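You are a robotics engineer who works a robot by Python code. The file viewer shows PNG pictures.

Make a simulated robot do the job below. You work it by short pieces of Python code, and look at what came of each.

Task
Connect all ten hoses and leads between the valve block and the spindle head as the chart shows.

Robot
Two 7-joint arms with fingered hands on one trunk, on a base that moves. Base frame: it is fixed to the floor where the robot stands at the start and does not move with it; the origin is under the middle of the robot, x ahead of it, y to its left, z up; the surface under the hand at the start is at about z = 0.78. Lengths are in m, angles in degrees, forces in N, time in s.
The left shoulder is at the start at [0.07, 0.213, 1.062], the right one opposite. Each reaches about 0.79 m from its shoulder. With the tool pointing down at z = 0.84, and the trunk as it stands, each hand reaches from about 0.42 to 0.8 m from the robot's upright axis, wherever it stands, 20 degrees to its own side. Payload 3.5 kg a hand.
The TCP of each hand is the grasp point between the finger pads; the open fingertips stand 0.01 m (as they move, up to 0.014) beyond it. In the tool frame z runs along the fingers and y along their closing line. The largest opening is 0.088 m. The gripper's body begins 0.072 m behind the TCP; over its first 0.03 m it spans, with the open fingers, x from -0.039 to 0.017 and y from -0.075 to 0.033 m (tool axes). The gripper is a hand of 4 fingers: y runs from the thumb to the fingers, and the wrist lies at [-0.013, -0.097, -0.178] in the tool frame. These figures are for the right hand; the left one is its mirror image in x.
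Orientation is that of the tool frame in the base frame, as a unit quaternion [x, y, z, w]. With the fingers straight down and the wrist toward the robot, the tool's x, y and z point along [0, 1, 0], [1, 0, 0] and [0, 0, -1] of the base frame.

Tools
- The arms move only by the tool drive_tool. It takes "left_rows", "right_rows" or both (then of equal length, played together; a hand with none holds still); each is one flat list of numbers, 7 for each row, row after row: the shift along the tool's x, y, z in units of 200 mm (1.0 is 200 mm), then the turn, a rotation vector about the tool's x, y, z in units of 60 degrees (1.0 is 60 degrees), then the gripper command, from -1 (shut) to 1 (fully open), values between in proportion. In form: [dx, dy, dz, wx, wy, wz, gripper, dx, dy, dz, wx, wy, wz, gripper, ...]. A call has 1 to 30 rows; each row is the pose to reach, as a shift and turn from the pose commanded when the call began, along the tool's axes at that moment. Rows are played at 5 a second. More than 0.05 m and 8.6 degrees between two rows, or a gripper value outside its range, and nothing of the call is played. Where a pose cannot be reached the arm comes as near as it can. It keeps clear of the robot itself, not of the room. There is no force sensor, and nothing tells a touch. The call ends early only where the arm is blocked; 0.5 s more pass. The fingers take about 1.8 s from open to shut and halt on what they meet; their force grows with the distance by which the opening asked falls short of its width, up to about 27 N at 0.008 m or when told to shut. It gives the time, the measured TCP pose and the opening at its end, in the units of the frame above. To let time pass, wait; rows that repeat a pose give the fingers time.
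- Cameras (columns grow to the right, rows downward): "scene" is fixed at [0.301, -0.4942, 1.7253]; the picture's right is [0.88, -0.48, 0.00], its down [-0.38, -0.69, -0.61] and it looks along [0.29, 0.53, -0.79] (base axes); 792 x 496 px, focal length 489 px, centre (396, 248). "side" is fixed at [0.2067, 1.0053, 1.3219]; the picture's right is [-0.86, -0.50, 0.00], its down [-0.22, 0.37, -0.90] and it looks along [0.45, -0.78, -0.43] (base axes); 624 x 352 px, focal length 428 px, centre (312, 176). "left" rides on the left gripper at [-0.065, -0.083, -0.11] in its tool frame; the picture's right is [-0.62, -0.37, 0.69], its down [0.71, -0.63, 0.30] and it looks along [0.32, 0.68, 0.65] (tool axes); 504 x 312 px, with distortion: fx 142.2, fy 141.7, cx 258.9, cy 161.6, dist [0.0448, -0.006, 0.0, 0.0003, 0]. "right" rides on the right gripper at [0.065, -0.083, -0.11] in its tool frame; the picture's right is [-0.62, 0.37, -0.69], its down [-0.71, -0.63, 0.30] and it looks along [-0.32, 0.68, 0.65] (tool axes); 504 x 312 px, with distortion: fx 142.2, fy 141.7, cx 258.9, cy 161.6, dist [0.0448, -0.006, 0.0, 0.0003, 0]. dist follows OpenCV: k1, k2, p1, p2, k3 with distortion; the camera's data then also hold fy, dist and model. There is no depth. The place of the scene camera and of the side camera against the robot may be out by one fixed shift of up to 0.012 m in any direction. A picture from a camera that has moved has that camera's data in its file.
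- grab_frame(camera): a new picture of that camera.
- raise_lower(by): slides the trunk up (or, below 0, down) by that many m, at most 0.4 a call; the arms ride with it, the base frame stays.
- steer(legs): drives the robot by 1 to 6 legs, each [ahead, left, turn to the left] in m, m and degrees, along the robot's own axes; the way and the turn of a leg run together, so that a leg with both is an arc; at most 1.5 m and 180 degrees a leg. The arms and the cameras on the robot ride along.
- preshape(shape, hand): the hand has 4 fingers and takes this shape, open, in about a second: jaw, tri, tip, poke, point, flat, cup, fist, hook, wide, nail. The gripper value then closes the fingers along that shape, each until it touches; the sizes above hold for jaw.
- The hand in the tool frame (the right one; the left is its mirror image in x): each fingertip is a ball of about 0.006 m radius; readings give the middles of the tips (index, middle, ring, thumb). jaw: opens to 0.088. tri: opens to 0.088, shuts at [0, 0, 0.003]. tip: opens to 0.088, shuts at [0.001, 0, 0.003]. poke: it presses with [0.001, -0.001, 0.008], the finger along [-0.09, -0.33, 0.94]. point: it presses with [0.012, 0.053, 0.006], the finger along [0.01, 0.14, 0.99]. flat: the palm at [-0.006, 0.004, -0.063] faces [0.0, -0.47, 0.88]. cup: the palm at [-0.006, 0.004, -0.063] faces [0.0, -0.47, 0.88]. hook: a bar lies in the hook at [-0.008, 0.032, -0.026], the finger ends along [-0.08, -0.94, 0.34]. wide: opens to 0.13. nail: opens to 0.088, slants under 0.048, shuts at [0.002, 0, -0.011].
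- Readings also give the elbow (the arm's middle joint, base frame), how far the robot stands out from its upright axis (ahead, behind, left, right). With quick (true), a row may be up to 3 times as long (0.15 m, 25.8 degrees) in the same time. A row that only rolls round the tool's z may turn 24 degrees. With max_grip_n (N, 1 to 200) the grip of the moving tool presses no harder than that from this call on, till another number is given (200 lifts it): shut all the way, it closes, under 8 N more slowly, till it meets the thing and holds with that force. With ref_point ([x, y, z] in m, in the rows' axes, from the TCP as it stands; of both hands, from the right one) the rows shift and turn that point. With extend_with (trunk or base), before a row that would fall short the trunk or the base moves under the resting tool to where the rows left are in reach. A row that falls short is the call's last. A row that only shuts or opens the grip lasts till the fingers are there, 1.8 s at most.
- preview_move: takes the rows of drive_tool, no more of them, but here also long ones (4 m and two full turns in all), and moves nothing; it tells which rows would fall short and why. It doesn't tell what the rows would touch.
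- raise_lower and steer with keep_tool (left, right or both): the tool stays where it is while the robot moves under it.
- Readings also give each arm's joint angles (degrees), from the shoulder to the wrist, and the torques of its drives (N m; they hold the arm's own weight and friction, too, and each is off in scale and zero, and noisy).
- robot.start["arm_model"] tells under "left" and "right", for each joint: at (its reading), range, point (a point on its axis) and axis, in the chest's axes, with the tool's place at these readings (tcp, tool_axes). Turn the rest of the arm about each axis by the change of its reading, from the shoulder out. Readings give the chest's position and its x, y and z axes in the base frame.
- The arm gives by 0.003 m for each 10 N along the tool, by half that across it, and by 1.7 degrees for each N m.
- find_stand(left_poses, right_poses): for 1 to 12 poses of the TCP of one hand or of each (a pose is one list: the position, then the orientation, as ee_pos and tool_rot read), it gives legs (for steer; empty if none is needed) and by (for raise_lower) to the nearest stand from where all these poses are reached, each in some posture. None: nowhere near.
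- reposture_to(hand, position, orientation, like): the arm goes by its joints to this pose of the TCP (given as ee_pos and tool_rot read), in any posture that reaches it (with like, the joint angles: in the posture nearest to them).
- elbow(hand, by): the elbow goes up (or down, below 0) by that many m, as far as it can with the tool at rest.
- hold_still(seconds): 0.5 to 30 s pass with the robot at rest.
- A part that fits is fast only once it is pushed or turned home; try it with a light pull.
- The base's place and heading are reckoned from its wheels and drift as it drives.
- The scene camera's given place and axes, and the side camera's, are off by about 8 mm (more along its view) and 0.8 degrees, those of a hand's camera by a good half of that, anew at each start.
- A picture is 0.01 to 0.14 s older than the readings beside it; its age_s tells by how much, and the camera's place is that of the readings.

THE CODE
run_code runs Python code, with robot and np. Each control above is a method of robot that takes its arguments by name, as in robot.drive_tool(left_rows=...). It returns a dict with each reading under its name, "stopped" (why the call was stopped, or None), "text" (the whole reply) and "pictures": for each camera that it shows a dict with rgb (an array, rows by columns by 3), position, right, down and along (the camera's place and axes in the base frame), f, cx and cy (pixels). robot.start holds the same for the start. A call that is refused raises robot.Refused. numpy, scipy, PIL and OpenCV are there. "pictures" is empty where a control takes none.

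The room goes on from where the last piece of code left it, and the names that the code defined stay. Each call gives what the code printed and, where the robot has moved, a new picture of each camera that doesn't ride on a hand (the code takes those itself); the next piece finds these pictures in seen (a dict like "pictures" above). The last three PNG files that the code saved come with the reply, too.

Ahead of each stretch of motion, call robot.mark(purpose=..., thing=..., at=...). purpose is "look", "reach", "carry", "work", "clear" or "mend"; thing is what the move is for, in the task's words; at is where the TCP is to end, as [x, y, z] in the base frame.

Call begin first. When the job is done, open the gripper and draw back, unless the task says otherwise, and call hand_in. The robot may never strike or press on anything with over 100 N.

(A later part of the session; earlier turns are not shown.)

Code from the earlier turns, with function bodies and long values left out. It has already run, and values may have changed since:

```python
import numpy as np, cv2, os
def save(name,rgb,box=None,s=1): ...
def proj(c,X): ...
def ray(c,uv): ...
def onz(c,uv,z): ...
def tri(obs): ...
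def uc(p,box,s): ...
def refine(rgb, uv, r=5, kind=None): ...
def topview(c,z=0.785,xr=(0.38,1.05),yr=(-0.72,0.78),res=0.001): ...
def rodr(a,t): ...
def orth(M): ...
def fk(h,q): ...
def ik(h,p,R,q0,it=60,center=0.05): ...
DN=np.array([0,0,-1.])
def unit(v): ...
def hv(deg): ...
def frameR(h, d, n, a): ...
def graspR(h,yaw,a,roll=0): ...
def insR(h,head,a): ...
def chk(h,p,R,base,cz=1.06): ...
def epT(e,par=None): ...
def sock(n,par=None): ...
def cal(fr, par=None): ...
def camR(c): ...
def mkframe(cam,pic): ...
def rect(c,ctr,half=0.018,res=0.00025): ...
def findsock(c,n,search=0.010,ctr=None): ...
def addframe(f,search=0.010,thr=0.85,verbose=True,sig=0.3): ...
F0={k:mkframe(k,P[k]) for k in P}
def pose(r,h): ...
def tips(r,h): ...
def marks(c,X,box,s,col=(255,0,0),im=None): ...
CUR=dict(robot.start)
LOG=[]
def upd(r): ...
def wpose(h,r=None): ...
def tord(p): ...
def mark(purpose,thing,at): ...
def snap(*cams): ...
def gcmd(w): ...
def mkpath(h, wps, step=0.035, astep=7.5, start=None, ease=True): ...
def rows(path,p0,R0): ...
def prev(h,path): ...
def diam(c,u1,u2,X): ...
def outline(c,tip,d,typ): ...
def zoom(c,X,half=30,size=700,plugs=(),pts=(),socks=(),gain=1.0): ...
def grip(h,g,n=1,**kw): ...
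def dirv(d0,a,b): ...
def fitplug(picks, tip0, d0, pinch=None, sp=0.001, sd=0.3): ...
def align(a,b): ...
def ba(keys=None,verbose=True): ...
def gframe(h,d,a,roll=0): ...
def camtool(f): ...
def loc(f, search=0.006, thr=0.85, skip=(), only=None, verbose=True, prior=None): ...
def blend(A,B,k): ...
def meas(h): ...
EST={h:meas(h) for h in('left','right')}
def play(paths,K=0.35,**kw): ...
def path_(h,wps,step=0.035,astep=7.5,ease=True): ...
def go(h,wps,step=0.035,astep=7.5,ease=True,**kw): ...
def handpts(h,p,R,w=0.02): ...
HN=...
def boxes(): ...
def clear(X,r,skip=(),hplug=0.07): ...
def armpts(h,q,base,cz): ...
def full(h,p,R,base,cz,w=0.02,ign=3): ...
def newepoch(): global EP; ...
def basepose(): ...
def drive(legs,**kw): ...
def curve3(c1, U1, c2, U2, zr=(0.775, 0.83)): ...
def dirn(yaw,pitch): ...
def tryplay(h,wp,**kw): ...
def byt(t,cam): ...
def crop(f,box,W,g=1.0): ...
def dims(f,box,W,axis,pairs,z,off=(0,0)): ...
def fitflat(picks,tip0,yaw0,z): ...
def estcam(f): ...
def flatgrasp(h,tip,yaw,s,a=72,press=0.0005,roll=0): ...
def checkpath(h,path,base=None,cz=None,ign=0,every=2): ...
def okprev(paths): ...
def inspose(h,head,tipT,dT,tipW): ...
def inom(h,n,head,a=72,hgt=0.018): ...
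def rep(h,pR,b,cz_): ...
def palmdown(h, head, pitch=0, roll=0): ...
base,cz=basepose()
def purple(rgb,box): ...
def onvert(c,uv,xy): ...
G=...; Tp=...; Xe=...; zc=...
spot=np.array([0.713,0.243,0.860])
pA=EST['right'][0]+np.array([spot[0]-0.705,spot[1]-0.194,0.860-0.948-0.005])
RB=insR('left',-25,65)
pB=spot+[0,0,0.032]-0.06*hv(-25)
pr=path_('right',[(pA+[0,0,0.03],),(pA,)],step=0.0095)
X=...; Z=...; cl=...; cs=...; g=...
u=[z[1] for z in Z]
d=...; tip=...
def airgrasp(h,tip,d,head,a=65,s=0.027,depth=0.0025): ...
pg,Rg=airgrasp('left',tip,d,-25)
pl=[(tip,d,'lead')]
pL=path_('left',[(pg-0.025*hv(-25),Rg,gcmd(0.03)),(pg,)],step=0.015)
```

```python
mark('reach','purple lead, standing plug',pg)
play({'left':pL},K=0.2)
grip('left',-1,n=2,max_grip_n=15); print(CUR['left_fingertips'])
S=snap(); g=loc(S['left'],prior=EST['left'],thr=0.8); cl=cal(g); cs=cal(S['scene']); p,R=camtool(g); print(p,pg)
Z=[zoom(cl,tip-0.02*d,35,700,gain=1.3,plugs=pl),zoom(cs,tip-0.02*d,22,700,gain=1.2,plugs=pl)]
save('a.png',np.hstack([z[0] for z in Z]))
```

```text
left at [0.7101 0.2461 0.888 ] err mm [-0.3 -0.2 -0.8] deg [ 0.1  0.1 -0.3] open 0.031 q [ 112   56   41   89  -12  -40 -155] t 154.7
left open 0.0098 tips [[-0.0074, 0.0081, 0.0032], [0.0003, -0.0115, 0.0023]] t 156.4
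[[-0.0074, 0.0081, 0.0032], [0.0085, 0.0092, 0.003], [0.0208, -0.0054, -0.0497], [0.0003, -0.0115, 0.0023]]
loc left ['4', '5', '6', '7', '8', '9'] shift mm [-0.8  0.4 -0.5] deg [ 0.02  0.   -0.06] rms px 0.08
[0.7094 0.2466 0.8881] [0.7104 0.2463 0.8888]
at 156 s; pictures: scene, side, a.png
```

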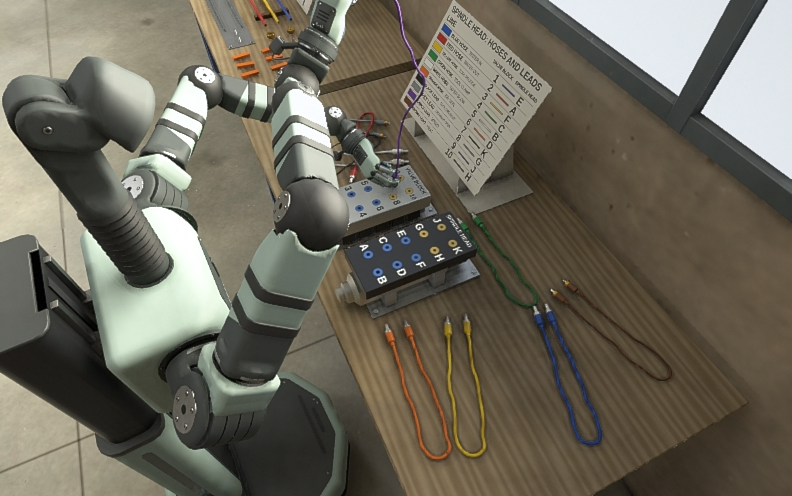

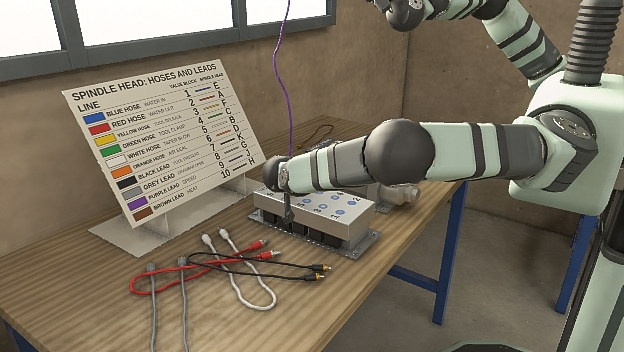

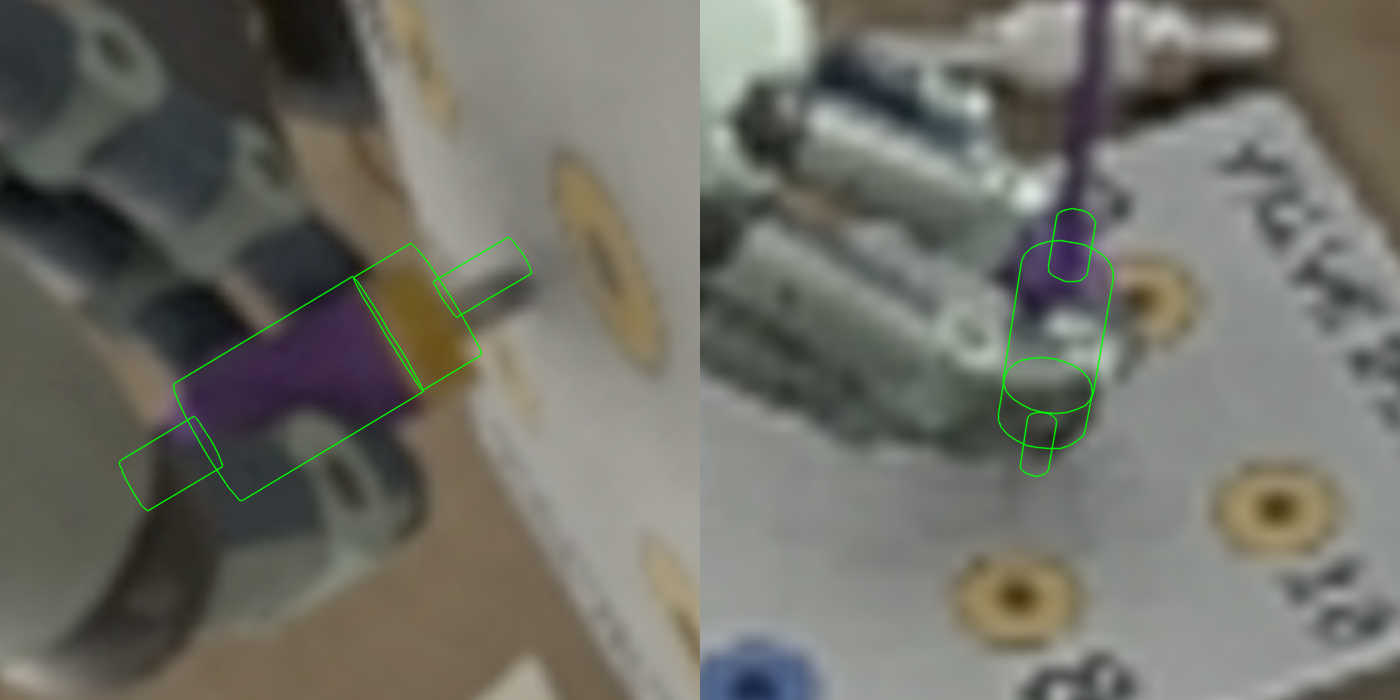

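```python
u=[z[1] for z in Z]; T3=np.array(CUR['left_fingertips']); pcT=(T3[0]+T3[1])/4+T3[3]/2
tip1,d1=fitplug([(cl,0,u[0]((530,283)),.5),(cl,.016,u[0]((395,352)),.5),(cl,None,u[0]((200,440)),1.2),(cs,.038,u[1]((358,268)),.8),(cs,None,u[1]((378,190)),.5)],tip,d,p+R@pcT,0.002,0.08)
tipT,dT=R.T@(tip1-p),R.T@d1; print(tipT,dT,np.degrees(np.arctan2(-dT[0],dT[2])),np.degrees(np.arcsin(dT[1])))
def inspose(h,head,tipT,dT,tipW):
    R=insR(h,head,65); R=R@align(dT,R.T@DN); return tipW-R@tipT,R
for hd in(-25,-45,-60,-75): print(hd,rep('left',inspose('left',hd,tipT,dT,sock('9')),base,cz))
EST['left']=blend(EST['left'],(p,R),0.7)
pi,Ri=inspose('left',-58,tipT,dT,sock('9')+[0,0,0.007])
mark('carry','purple lead, plug to valve block 9',pi)
pL=path_('left',[(EST['left'][0]+[0,0,0.009],),(pi+[0,0,0.003],Ri),(pi,)],step=0.012,astep=6)
pr=path_('right',[(EST['right'][0]+[0.02,0.012,0.002],)],step=0.004)
checkpath('left',pL[1:])
if okprev({'right':pr,'left':pL}):
    play({'right':pr,'left':pL},K=0.3); print(CUR['left_fingertips'])
    S=snap(); g=loc(S['left'],prior=EST['left'],thr=0.8); cl=cal(g); cs=cal(S['scene']); p,R=camtool(g); pl=[(p+R@tipT,R@dT,'lead')]
    m=pl[0][0]+[0,0,0.008]
    Z=[zoom(cl,m,32,700,gain=1.3,plugs=pl,socks=['9']),zoom(cs,m,18,700,gain=1.2,plugs=pl,socks=['9'])]
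    save('a.png',np.hstack([z[0] for z in Z]))
```

```text
fit res [ 0.2 -0.1 -0.3 -0.2  0.5  0.8 -0.1  0.1  0.2 -0.3 -0. ] sd mm [1.3 2.1 0.5] deg [2.4 2.5]
[-0.023  -0.0033  0.0145] [-0.88   -0.0544  0.4718] 61.806250889906025 -3.1190767536657673
-25 m32 0.033 th2/valve
-45 m31 0.034 th2/valve
-60 m6 0.034 th2/valve
-75 X 0.032 th2/valve
left rows 8 min margin 13 ikerr 0.000 closest 0.020 ('idx', 'valve', 7)
right at [0.6675 0.2692 1.3666] err mm [-0.8 -0.8 -0.2] deg [-0.1  0.1  0.1] open 0.0018 q [137 -12  74  70  10  64 -37] t 159.4
left at [0.7363 0.2699 0.8955] err mm [ 1.2 -0.5  0.9] deg [0.2 0.1 0.3] open 0.0071 q [  87   36   66   33  -19  -98 -161] t 159.4
[[-0.0088, 0.007, 0.004], [0.0056, 0.0079, 0.0031], [0.0212, -0.003, -0.0542], [-0.0009, -0.0129, 0.0018]]
loc left ['3', '5', '7', '9'] shift mm [-0.3 -0.4  0.6] deg [-0.01  0.06  0.01] rms px 0.07
at 160 s; pictures: scene, side, a.png
```

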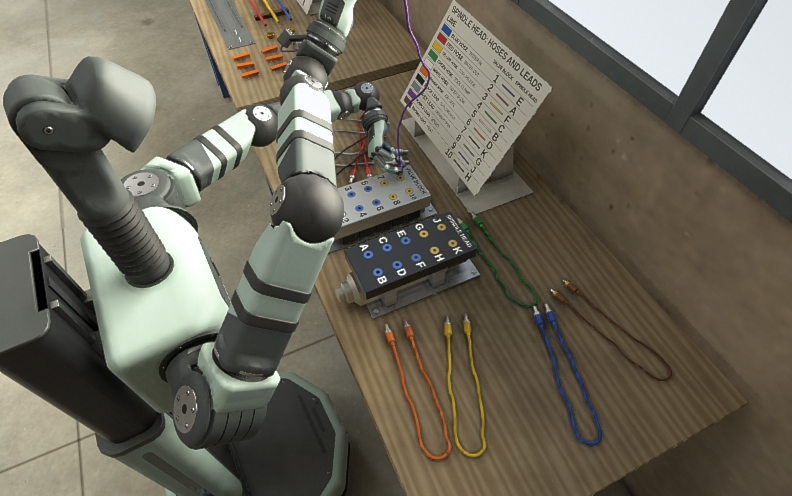

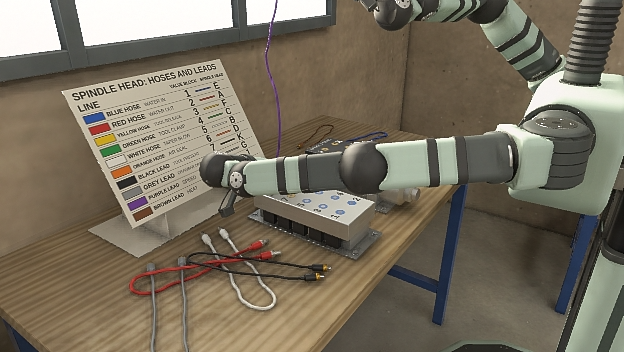

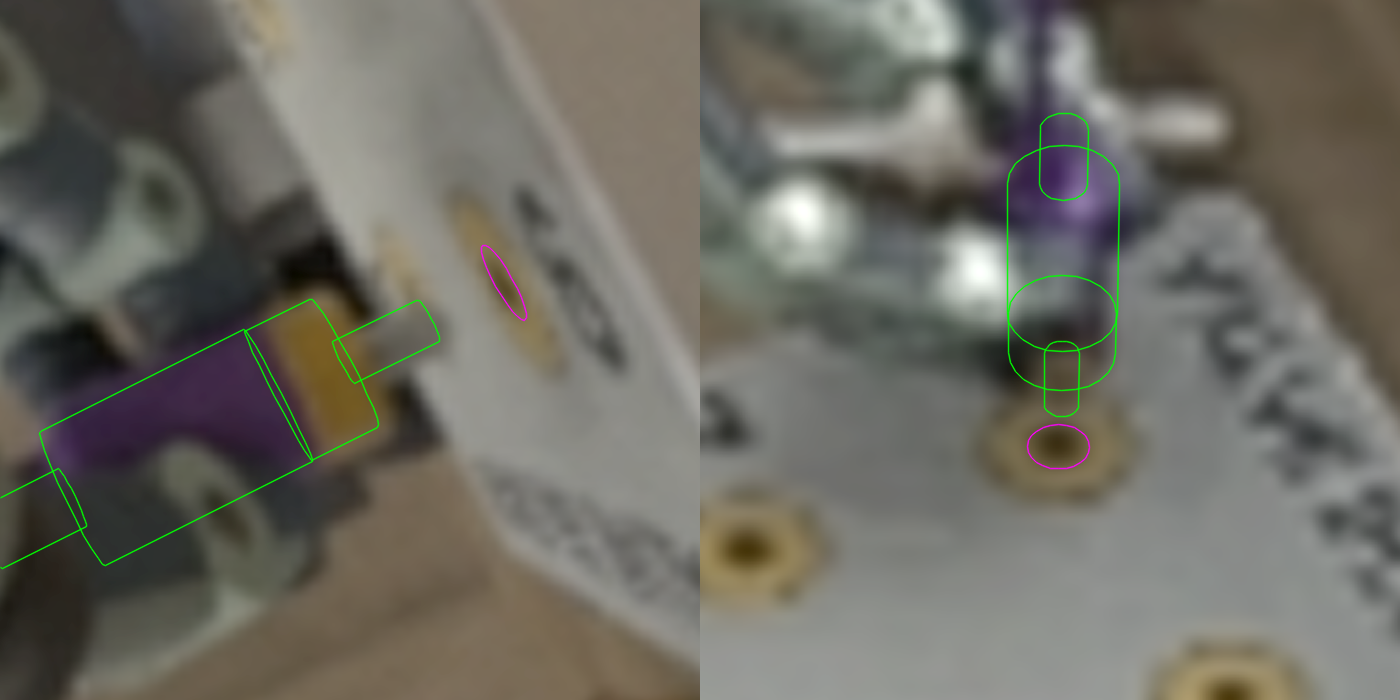

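```python
c0=cal(F0['scene'])
A,uS=zoom(cs,m,12,500,gain=1.6,socks=['9']); B,_=zoom(c0,m,12,500,gain=1.6)
A0=zoom(cs,m,12,500)[0].astype(float); B0=zoom(c0,m,12,500)[0].astype(float)
Dd=np.clip(128+2.2*(A0-B0*np.median(A0[400:]/B0[400:])),0,255).astype(np.uint8)
C,uL=zoom(cl,m-[0,0,0.006],16,500,gain=1.2,socks=['9'])
save('a.png',np.hstack([A,Dd,C]))
```

```text
at 160 s; pictures: a.png
```

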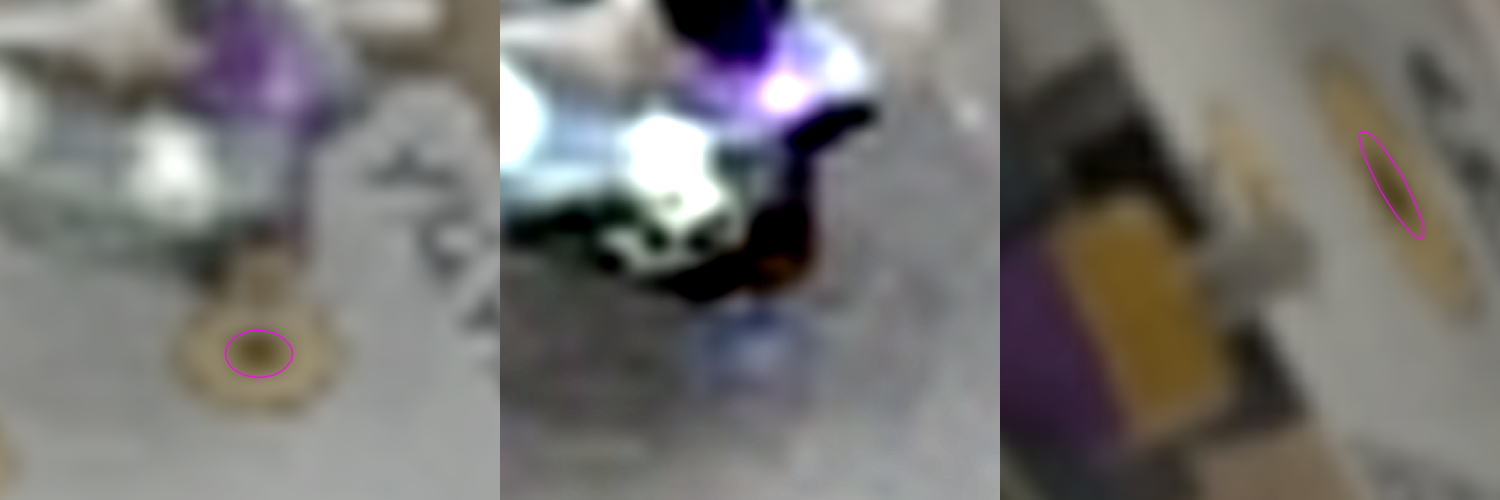

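```python
T3=np.array(CUR['left_fingertips']); pcT=(T3[0]+T3[1])/4+T3[3]/2
tip1,d1=fitplug([(cl,0,uL((308,247)),.4),(cl,.016,uL((88,340)),.5),(cl,None,Z[0][1]((70,500)),1.2),(cs,.0125,uS((252,240)),.6),(cs,.038,uS((258,60)),.8)],pl[0][0],pl[0][1],p+R@pcT,0.002,0.06)
e=sock('9')-tip1; print('to socket mm',(e*1000).round(1),'tilt',np.degrees(np.arccos(-d1[2])).round(1),d1)
tipT,dT=R.T@(tip1-p),R.T@d1
p0=EST['left'][0].copy()
mark('work','purple lead, push the plug into 9',p0+e-[0,0,0.009])
go('left',[(p0+e+[0,0,0.003],),(p0+e-[0,0,0.004],)],step=0.003,K=0); print(CUR['left_fingertips'],CUR['left_joint torques'])
S=snap(); g=loc(S['left'],prior=EST['left'],thr=0.8,skip=['9']); cl=cal(g); cs=cal(S['scene']); p,R=camtool(g); pl=[(p+R@tipT,R@dT,'lead')]
print('tip-socket',((pl[0][0]-sock('9'))*1000).round(1)); m=sock('9')+[0,0,0.012]
Z=[zoom(cl,m,32,700,gain=1.3,plugs=pl,socks=['9']),zoom(cs,m,18,700,gain=1.4,plugs=pl,socks=['9'])]
save('a.png',np.hstack([z[0] for z in Z]))
```

```text
fit res [-0.  -0.5  0.   0.6 -0.3  0.9 -0.7 -0.   0.7  0.2 -0.3  0. ] sd mm [0.4 1.6 0.3] deg [1.8 2.7]
to socket mm [-1.1 -0.3 -6.8] tilt 1.8 [ 0.0276 -0.0142 -0.9995]
left at [0.7354 0.2688 0.8859] err mm [ 1.1 -1.2  1.8] deg [ 0.1 -0.   0.2] open 0.0076 q [  86   36   66   32  -19  -98 -162] t 161.3
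[[-0.007, 0.007, 0.0041], [0.0084, 0.008, 0.0034], [0.0212, -0.003, -0.0542], [0.0002, -0.0125, 0.0021]] [10.33, 0.35, 3.17, -2.49, -0.29, -0.14, 0.06]
no sockets seen
tip-socket [ 0.3  0.4 -4.6]
at 161 s; pictures: scene, side, a.png
```

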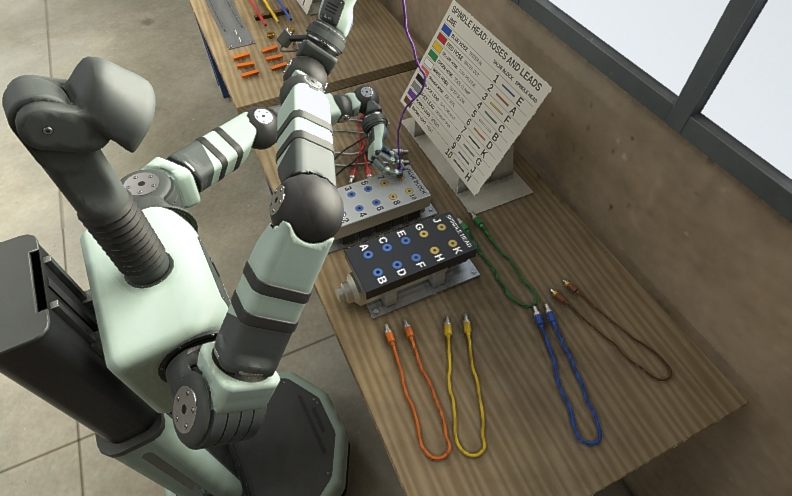

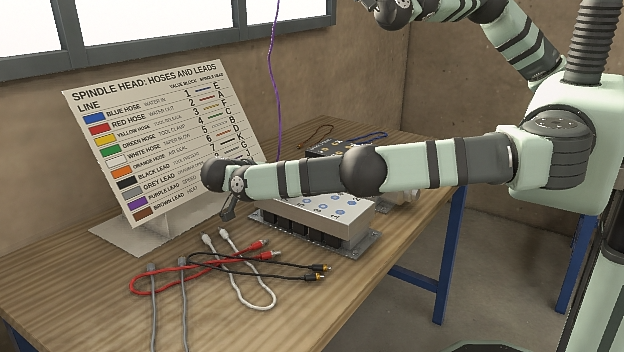

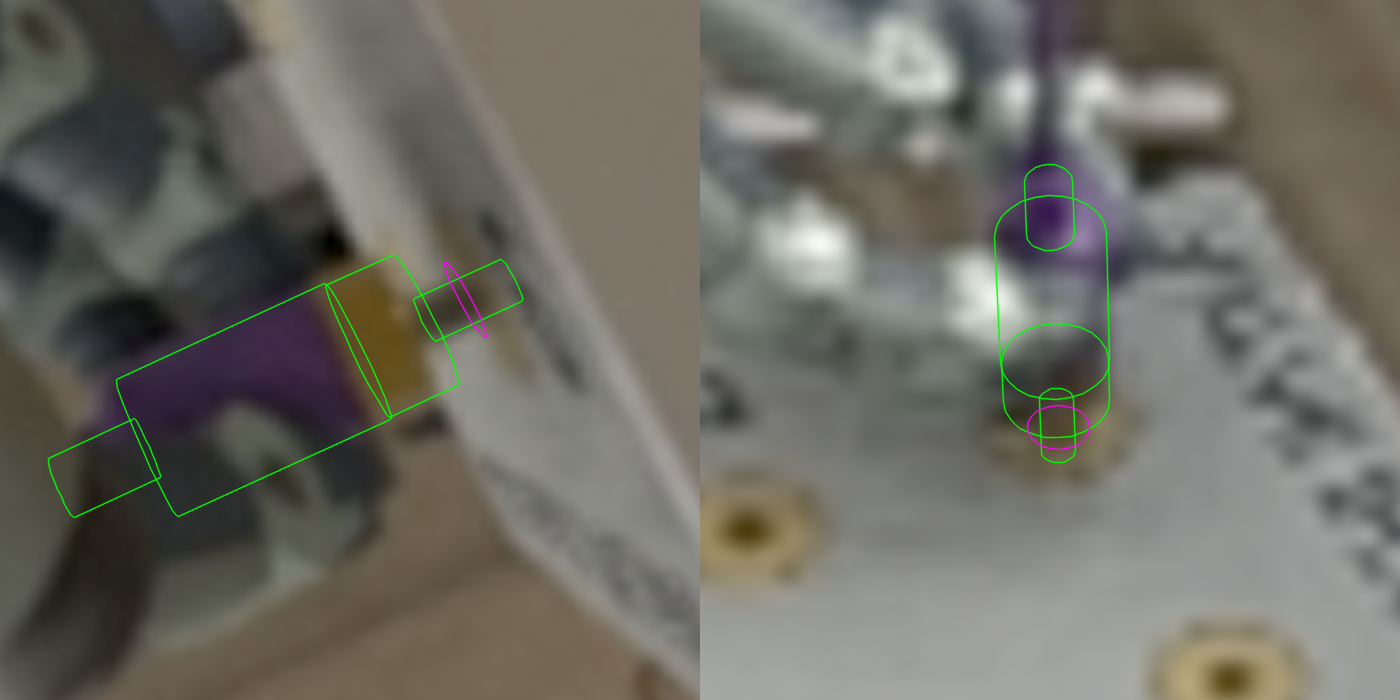

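```python
p1=EST['left'][0].copy()
go('left',[(p1-[0,0,0.009],)],step=0.003,K=0,max_grip_n=24); print(CUR['left_fingertips'],CUR['left_joint torques'])
S=snap(); cl=cal(S['left']); cs=cal(S['scene']); p,R=camtool(S['left']); pl=[(sock('9')-[0,0,0.009],DN,'lead')]
Z=[zoom(cl,m,32,700,gain=1.3,plugs=pl,socks=['9']),zoom(cs,m,18,700,gain=1.4,plugs=pl,socks=['9'])]
save('a.png',np.hstack([z[0] for z in Z]))
```

```text
left at [0.7344 0.27   0.8798] err mm [0.1 0.  4.7] deg [-0.1 -0.5  0.2] open 0.0063 q [  84   35   66   31  -20  -98 -162] t 162.6
[[-0.007, 0.006, 0.0031], [0.0097, 0.0068, 0.0018], [0.0212, -0.003, -0.0542], [0.0021, -0.0121, 0.0022]] [6.44, 0.73, -0.09, -2.62, 0.17, 0.23, 0.27]
at 163 s; pictures: scene, side, a.png
```

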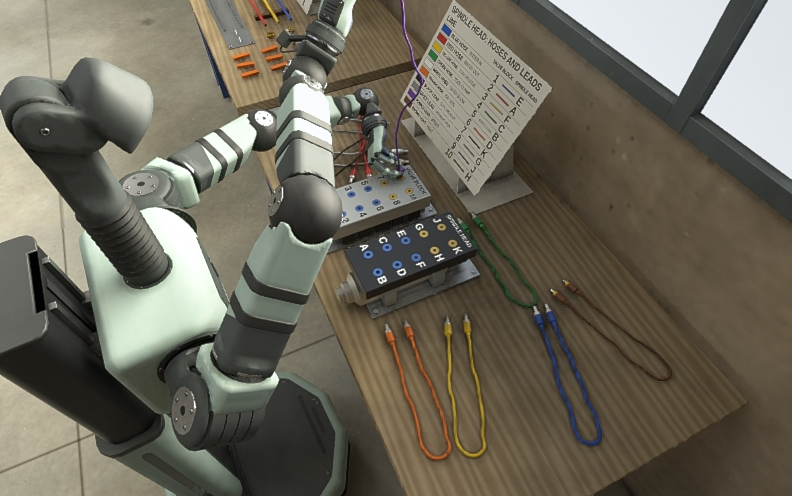

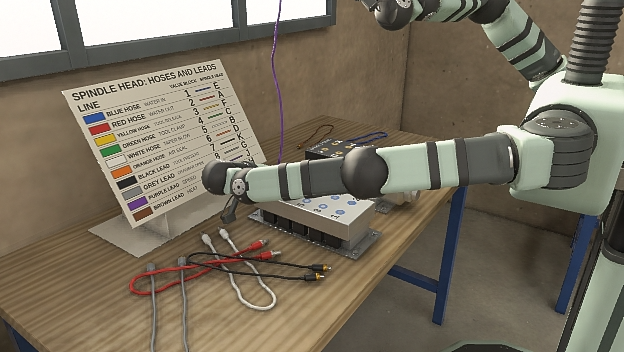

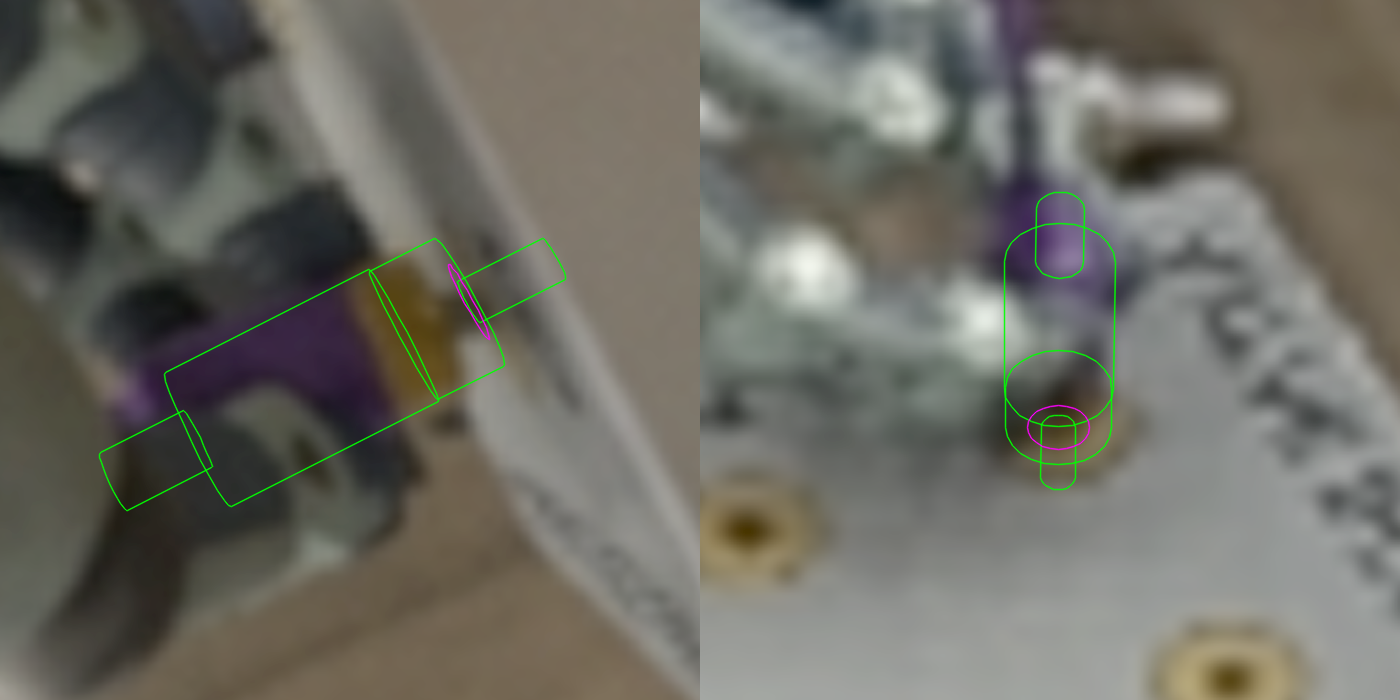

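```python
def three(S_,cl_,n):
    m=sock(n)+[0,0,0.008]; cs=cal(S_['scene'])
    return np.hstack([zoom(cl_,m-[0,0,0.003],16,600,gain=1.2)[0],zoom(cs,m+[0,0,0.008],14,600,gain=1.7,pts=[sock(n)])[0]])
save('a.png',np.vstack([three(LOG[-2],cal(LOG[-2]['left']),'9'),three(S,cl,'9')]))
save('b.png',S['left']['rgb'],None,2)
```

```text
at 163 s; pictures: a.png, b.png
```

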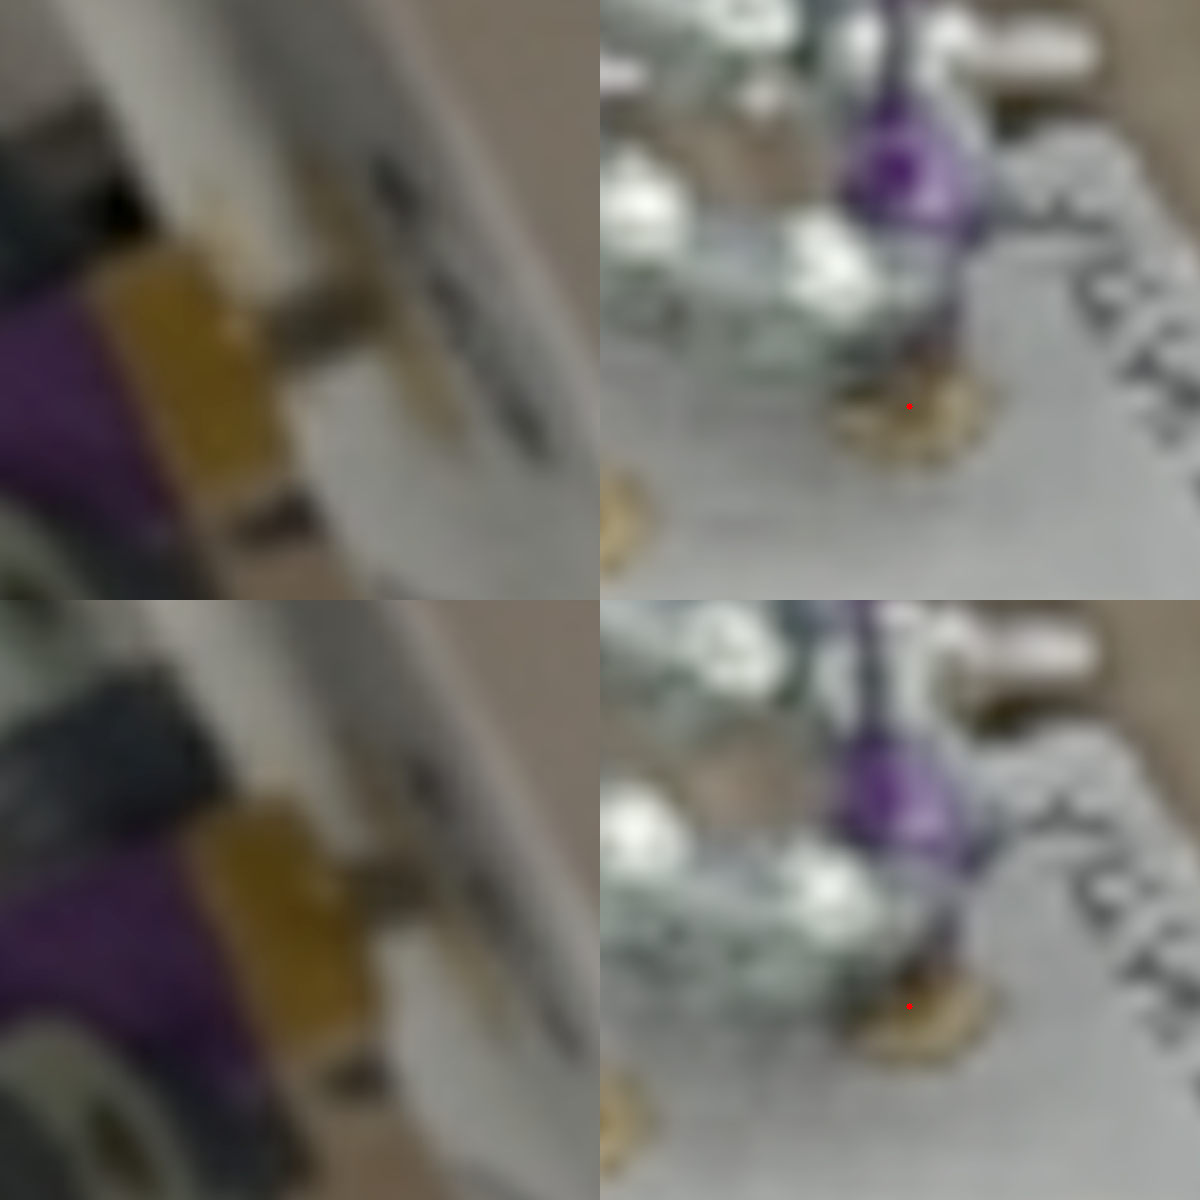

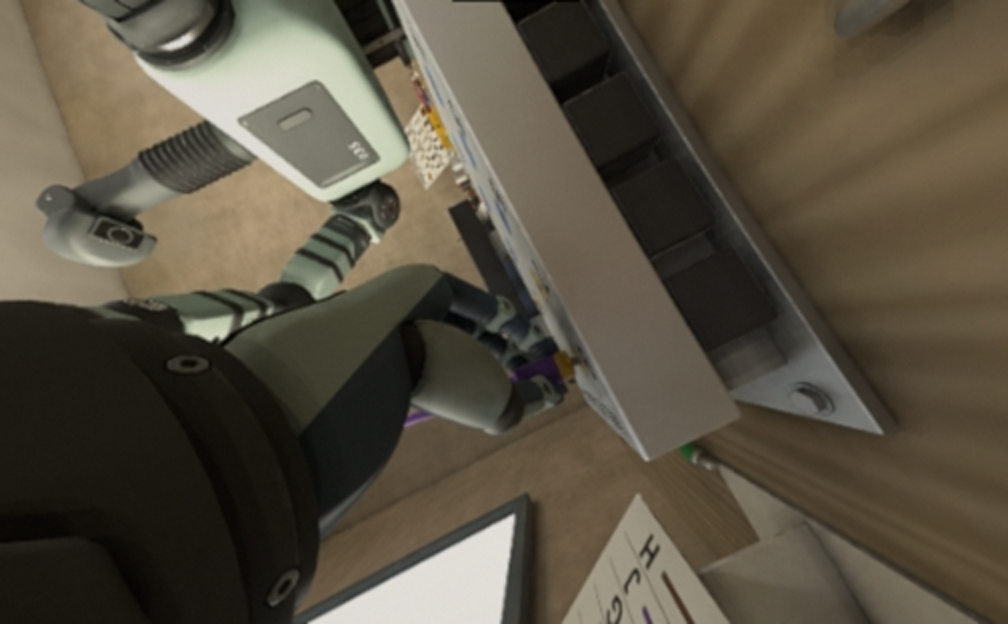

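```python
def force(h,r0,r1):
    q=np.radians(r1[h+'_joint angles']); t,R,pts,axs=fk(h,q); J=np.cross(axs,t-pts)
    dt=np.array(r1[h+'_joint torques'])-np.array(r0[h+'_joint torques']); w=1/np.array([.5,.5,.4,.4,.12,.12,.1])
    F=np.linalg.lstsq(J*w[:,None],dt*w,rcond=None)[0]; return F.round(1),(dt-J@F).round(1)
r0=byt(159.4,'left')['rd']
print(force('left',r0,byt(161.3,'left')['rd']),force('left',r0,CUR))
```

```text
(array([-0.5, -0.4, -2.8]), array([-0.3, -0.5,  0.4, -0.6,  0.1, -0.1, -0.1])) (array([  1.4,   0.6, -11.7]), array([ 0.2, -0.6, -0.3, -0.6,  0. , -0. , -0. ]))
at 163 s; pictures: none, as the robot has not moved
```

```python
p1=EST['left'][0].copy(); sh=0.002*hv(-20)
go('left',[(p1+sh-[0,0,0.001],),(p1+sh-[0,0,0.005],)],step=0.002,K=0); print(CUR['left_fingertips'],force('left',r0,CUR))
S=snap(); cl=cal(S['left']); save('a.png',three(S,cl,'9'))
```

```text
left at [0.7363 0.2695 0.8759] err mm [0.1 0.2 5.8] deg [-0.1 -0.2  0.1] open 0.0058 q [  83   34   67   28  -18  -99 -164] t 163.9
[[-0.0064, 0.007, 0.0031], [0.0099, 0.0071, 0.0038], [0.0212, -0.003, -0.0542], [0.0008, -0.012, 0.0023]] (array([  2.8,   0.1, -11.1]), array([ 0.3, -0.5, -0.4, -0.4,  0. , -0. , -0. ]))
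at 164 s; pictures: scene, side, a.png
```

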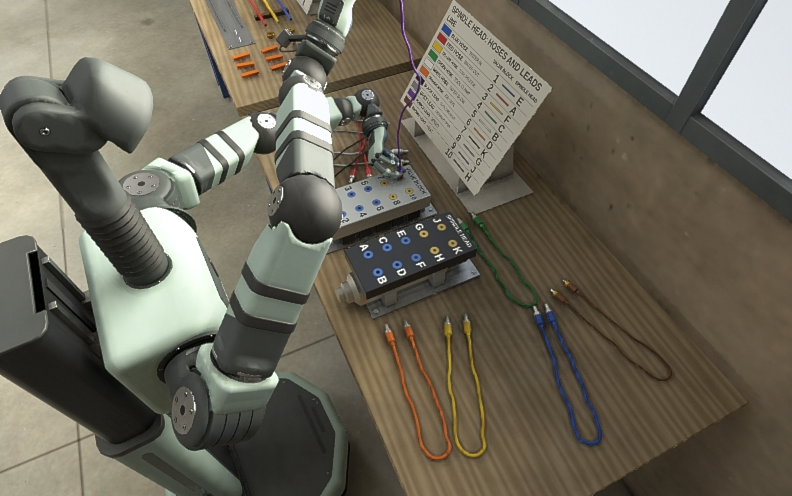

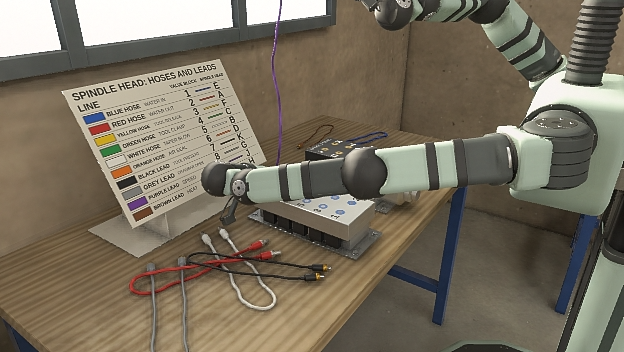

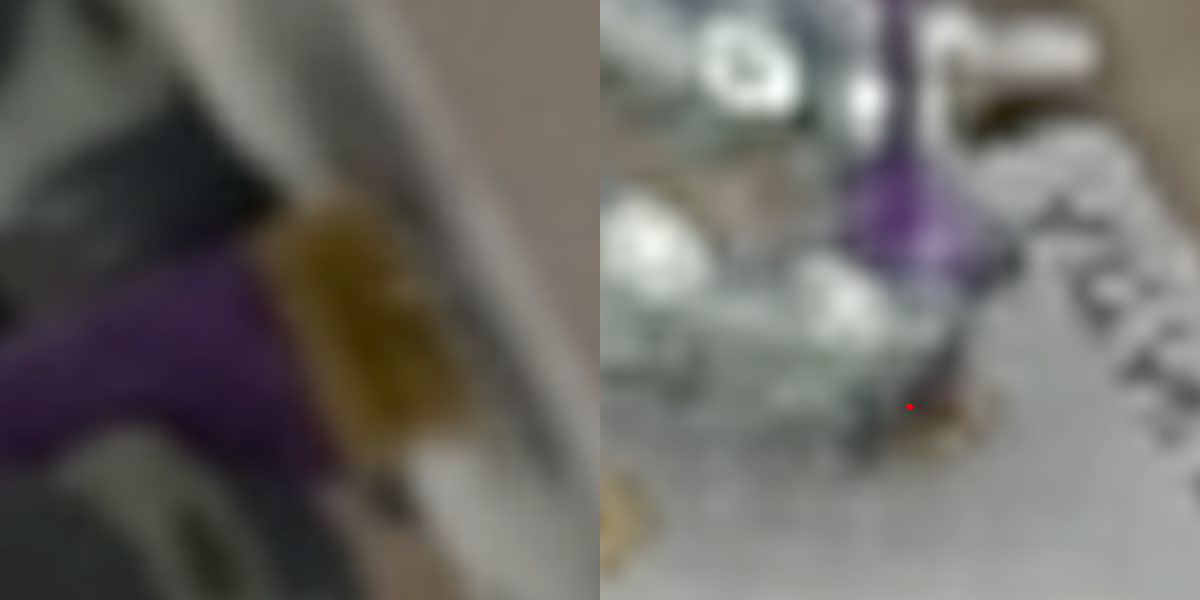

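```python
p1=EST['left'][0].copy()
go('left',[(p1-[0,0,0.003],)],step=0.003,K=0); print(force('left',r0,CUR))
Sa=snap('left','scene')
go('left',[(p1+[0,0,0.010],)],step=0.004,K=0); print(CUR['left_fingertips'],force('left',r0,CUR))
S=snap('left','scene'); save('a.png',np.vstack([three(Sa,cal(Sa['left']),'9'),three(S,cal(S['left']),'9')]))
```

```text
left at [0.736  0.2694 0.8751] err mm [-0.2  0.1  8. ] deg [-0.1 -0.4  0.1] open 0.0052 q [  83   33   67   27  -18 -100 -164] t 164.6
(array([  2.5,   0.8, -14.2]), array([ 0.5, -0.4, -0.9, -0.2, -0. , -0. , -0.1]))
left at [0.7361 0.2702 0.8767] err mm [-0.1  0.9 -3.4] deg [0.2 0.6 0.2] open 0.0054 q [  84   34   66   30  -19  -98 -162] t 165.9
[[-0.005, 0.0068, 0.0033], [0.0057, 0.0073, 0.0029], [0.0212, -0.003, -0.0542], [0.0018, -0.0122, 0.002]] (array([ 2.8, -1.2,  3.6]), array([-0.3, -0.1,  0.1, -0.2, -0.1, -0. , -0.1]))
at 166 s; pictures: scene, side, a.png
```

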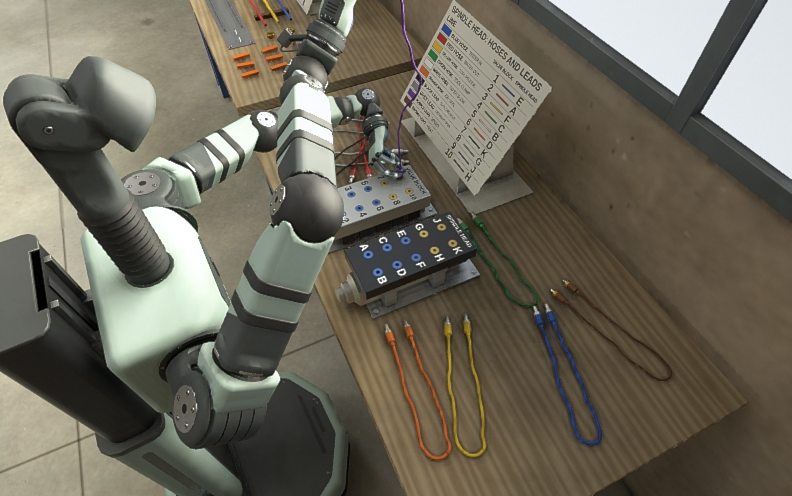

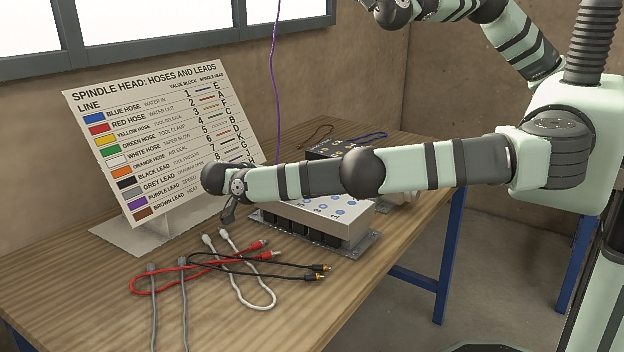

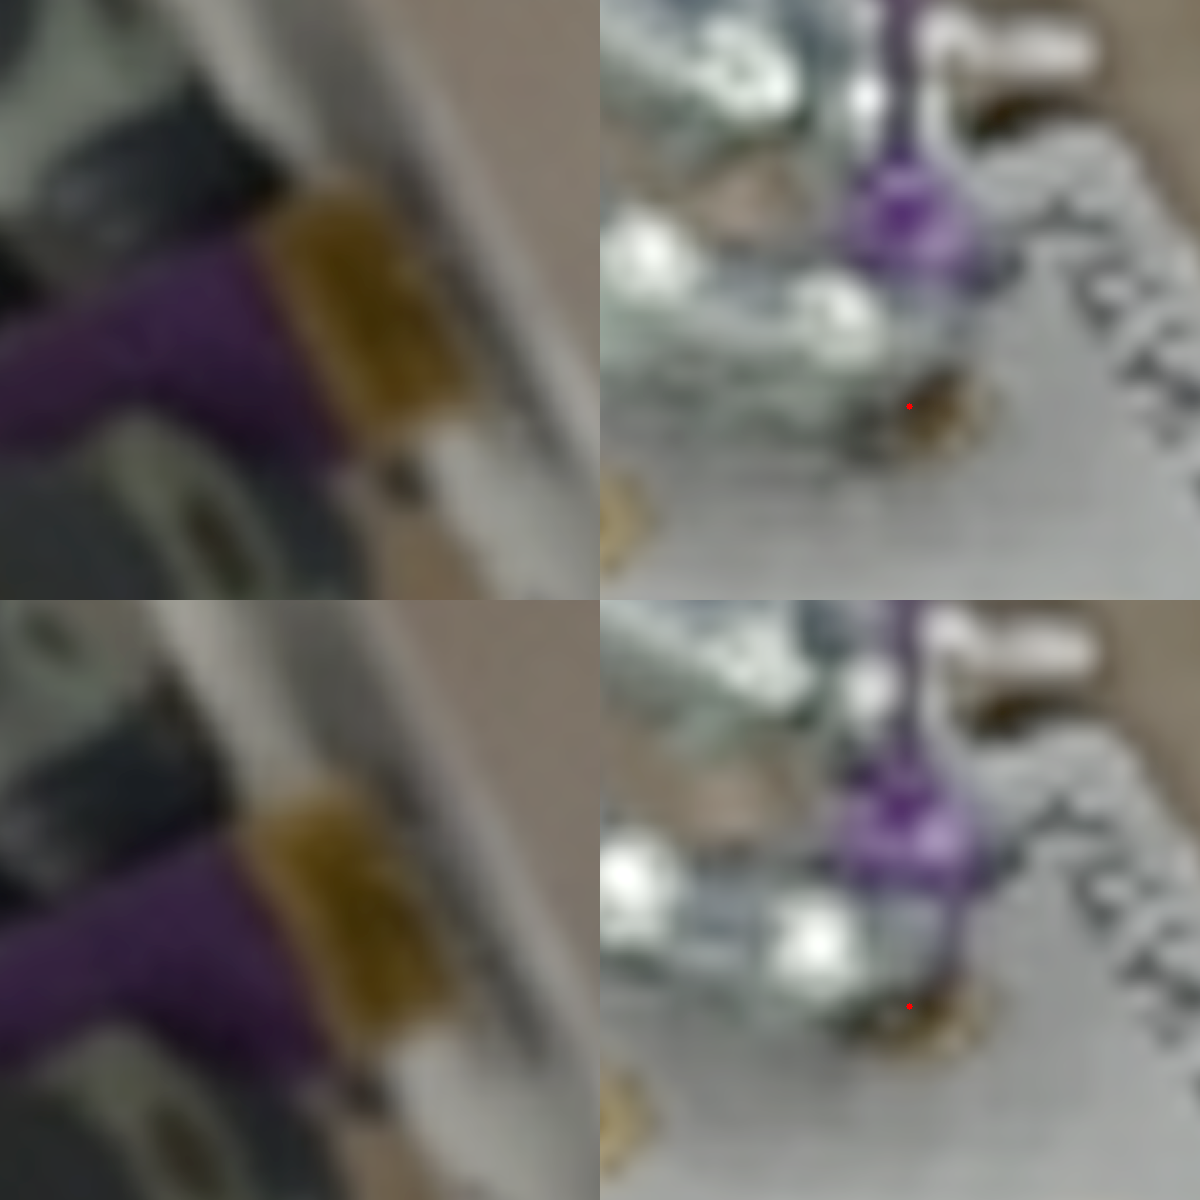

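```python
import inspect
names=['save','uc','proj','ray','onz','tri','onvert','topview','snap','byt','cal','estcam','loc','camtool','addframe','ba','findsock','sock','zoom','three','fitplug','fitflat','curve3','hv','dirn','unit','frameR','graspR','gframe','insR','palmdown','align','inspose','flatgrasp','airgrasp','inom','meas','blend','mark','gcmd','path_','play','go','tryplay','okprev','checkpath','grip','drive','basepose','chk','full','rep','force','tips']
names=['save','uc','proj','ray','onz','tri','onvert','topview','snap','byt','cal','estcam','loc','camtool','addframe','findsock','sock','zoom','three']
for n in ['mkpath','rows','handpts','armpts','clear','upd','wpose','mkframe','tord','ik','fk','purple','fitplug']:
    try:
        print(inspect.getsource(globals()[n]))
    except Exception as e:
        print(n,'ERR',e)
print(HN)
S=snap('scene','side','left','right')
print(type(S), S.keys() if isinstance(S,dict) else len(S))
```

```text
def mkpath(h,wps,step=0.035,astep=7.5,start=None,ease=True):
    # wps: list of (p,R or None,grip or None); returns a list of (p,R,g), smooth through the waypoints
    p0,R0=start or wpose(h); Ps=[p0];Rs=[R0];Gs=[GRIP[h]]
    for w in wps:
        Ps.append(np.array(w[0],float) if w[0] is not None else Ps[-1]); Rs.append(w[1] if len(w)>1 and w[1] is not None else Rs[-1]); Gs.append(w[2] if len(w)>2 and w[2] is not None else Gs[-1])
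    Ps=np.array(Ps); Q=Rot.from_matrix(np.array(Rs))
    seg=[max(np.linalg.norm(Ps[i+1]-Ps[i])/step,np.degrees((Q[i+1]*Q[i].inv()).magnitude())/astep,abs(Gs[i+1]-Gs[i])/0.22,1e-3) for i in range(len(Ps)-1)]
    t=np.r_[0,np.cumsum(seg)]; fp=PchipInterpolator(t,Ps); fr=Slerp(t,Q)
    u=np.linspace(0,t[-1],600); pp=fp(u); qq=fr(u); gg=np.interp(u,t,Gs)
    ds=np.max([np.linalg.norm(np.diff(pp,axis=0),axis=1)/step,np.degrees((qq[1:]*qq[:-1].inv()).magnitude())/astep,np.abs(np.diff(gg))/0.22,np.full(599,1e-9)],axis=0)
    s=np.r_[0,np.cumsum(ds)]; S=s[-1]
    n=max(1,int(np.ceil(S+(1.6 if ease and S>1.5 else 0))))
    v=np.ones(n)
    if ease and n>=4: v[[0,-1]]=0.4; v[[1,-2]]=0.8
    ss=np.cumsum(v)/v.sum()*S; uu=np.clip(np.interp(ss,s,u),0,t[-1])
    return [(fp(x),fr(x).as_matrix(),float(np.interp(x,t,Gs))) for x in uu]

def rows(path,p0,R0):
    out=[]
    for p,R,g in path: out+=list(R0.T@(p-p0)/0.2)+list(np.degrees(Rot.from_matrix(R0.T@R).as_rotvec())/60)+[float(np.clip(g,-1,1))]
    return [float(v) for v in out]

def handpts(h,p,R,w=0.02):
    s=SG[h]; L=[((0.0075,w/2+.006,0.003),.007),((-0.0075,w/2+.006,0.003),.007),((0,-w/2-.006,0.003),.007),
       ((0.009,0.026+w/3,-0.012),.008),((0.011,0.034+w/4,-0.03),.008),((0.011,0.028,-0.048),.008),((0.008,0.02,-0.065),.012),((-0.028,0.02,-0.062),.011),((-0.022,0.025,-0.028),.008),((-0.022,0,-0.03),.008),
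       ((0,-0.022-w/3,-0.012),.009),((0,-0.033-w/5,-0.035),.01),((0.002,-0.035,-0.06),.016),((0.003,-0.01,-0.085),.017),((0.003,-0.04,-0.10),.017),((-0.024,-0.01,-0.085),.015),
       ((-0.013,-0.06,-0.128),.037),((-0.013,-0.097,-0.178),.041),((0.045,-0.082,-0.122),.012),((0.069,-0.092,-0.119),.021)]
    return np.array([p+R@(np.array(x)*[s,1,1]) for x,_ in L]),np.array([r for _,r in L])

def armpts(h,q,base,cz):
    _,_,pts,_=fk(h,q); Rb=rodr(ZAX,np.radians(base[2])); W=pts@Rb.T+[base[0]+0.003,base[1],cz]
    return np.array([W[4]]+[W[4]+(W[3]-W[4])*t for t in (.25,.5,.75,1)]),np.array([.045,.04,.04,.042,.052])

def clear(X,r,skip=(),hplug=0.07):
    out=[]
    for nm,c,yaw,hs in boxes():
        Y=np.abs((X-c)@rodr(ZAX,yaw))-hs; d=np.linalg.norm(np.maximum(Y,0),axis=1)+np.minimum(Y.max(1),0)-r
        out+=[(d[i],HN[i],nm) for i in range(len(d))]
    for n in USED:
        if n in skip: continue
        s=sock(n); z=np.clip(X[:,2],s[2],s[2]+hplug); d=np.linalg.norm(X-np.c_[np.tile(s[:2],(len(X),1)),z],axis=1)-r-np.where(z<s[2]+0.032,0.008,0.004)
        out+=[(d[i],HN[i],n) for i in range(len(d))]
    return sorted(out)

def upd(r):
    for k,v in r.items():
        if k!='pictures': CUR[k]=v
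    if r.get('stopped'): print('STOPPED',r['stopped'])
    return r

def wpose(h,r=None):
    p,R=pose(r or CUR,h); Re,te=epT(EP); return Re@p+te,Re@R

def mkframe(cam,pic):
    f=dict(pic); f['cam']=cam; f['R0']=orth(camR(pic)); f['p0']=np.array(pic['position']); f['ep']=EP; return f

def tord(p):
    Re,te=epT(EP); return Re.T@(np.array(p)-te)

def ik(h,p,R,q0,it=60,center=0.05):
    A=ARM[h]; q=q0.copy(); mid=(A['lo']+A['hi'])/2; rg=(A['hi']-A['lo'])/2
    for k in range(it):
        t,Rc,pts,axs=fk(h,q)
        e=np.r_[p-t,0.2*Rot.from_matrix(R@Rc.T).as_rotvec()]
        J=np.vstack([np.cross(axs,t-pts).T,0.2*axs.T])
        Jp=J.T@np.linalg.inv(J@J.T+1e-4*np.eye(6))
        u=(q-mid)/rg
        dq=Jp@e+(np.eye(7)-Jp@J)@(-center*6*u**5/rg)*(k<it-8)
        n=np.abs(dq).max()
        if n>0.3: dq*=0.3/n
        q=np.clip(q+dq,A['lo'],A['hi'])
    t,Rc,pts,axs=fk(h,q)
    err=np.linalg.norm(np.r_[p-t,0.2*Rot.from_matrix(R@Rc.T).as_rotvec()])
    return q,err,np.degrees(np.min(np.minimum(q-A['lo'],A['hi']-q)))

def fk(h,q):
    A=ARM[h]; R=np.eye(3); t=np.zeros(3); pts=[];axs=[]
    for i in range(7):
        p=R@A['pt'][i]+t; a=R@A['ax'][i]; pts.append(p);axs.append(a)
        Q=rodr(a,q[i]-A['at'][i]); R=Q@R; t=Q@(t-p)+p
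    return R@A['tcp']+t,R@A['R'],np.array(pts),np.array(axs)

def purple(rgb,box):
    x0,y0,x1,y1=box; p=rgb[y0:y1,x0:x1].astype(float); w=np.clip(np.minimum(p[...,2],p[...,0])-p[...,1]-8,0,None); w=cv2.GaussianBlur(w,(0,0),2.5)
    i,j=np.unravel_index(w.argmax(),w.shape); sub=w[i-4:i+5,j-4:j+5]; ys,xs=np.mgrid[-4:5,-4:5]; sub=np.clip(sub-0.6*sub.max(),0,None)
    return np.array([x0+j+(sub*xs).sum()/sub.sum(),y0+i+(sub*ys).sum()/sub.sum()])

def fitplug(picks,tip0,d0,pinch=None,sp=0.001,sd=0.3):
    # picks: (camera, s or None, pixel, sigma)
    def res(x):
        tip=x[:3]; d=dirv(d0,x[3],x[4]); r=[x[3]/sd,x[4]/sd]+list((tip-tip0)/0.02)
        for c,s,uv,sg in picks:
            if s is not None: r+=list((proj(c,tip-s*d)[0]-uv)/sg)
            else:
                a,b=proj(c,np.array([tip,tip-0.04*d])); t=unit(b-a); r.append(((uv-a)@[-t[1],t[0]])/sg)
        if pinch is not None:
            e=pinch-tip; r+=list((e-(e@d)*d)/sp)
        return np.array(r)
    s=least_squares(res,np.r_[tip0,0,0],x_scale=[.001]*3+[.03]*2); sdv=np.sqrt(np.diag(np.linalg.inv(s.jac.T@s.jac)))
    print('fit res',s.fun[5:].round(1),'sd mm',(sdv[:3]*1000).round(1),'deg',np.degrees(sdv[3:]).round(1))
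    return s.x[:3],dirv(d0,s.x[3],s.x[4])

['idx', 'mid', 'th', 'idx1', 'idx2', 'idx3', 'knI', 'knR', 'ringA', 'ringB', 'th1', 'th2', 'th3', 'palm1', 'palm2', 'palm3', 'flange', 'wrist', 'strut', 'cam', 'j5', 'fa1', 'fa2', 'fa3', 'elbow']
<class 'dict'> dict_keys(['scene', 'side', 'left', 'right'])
at 166 s; pictures: none, as the robot has not moved
```

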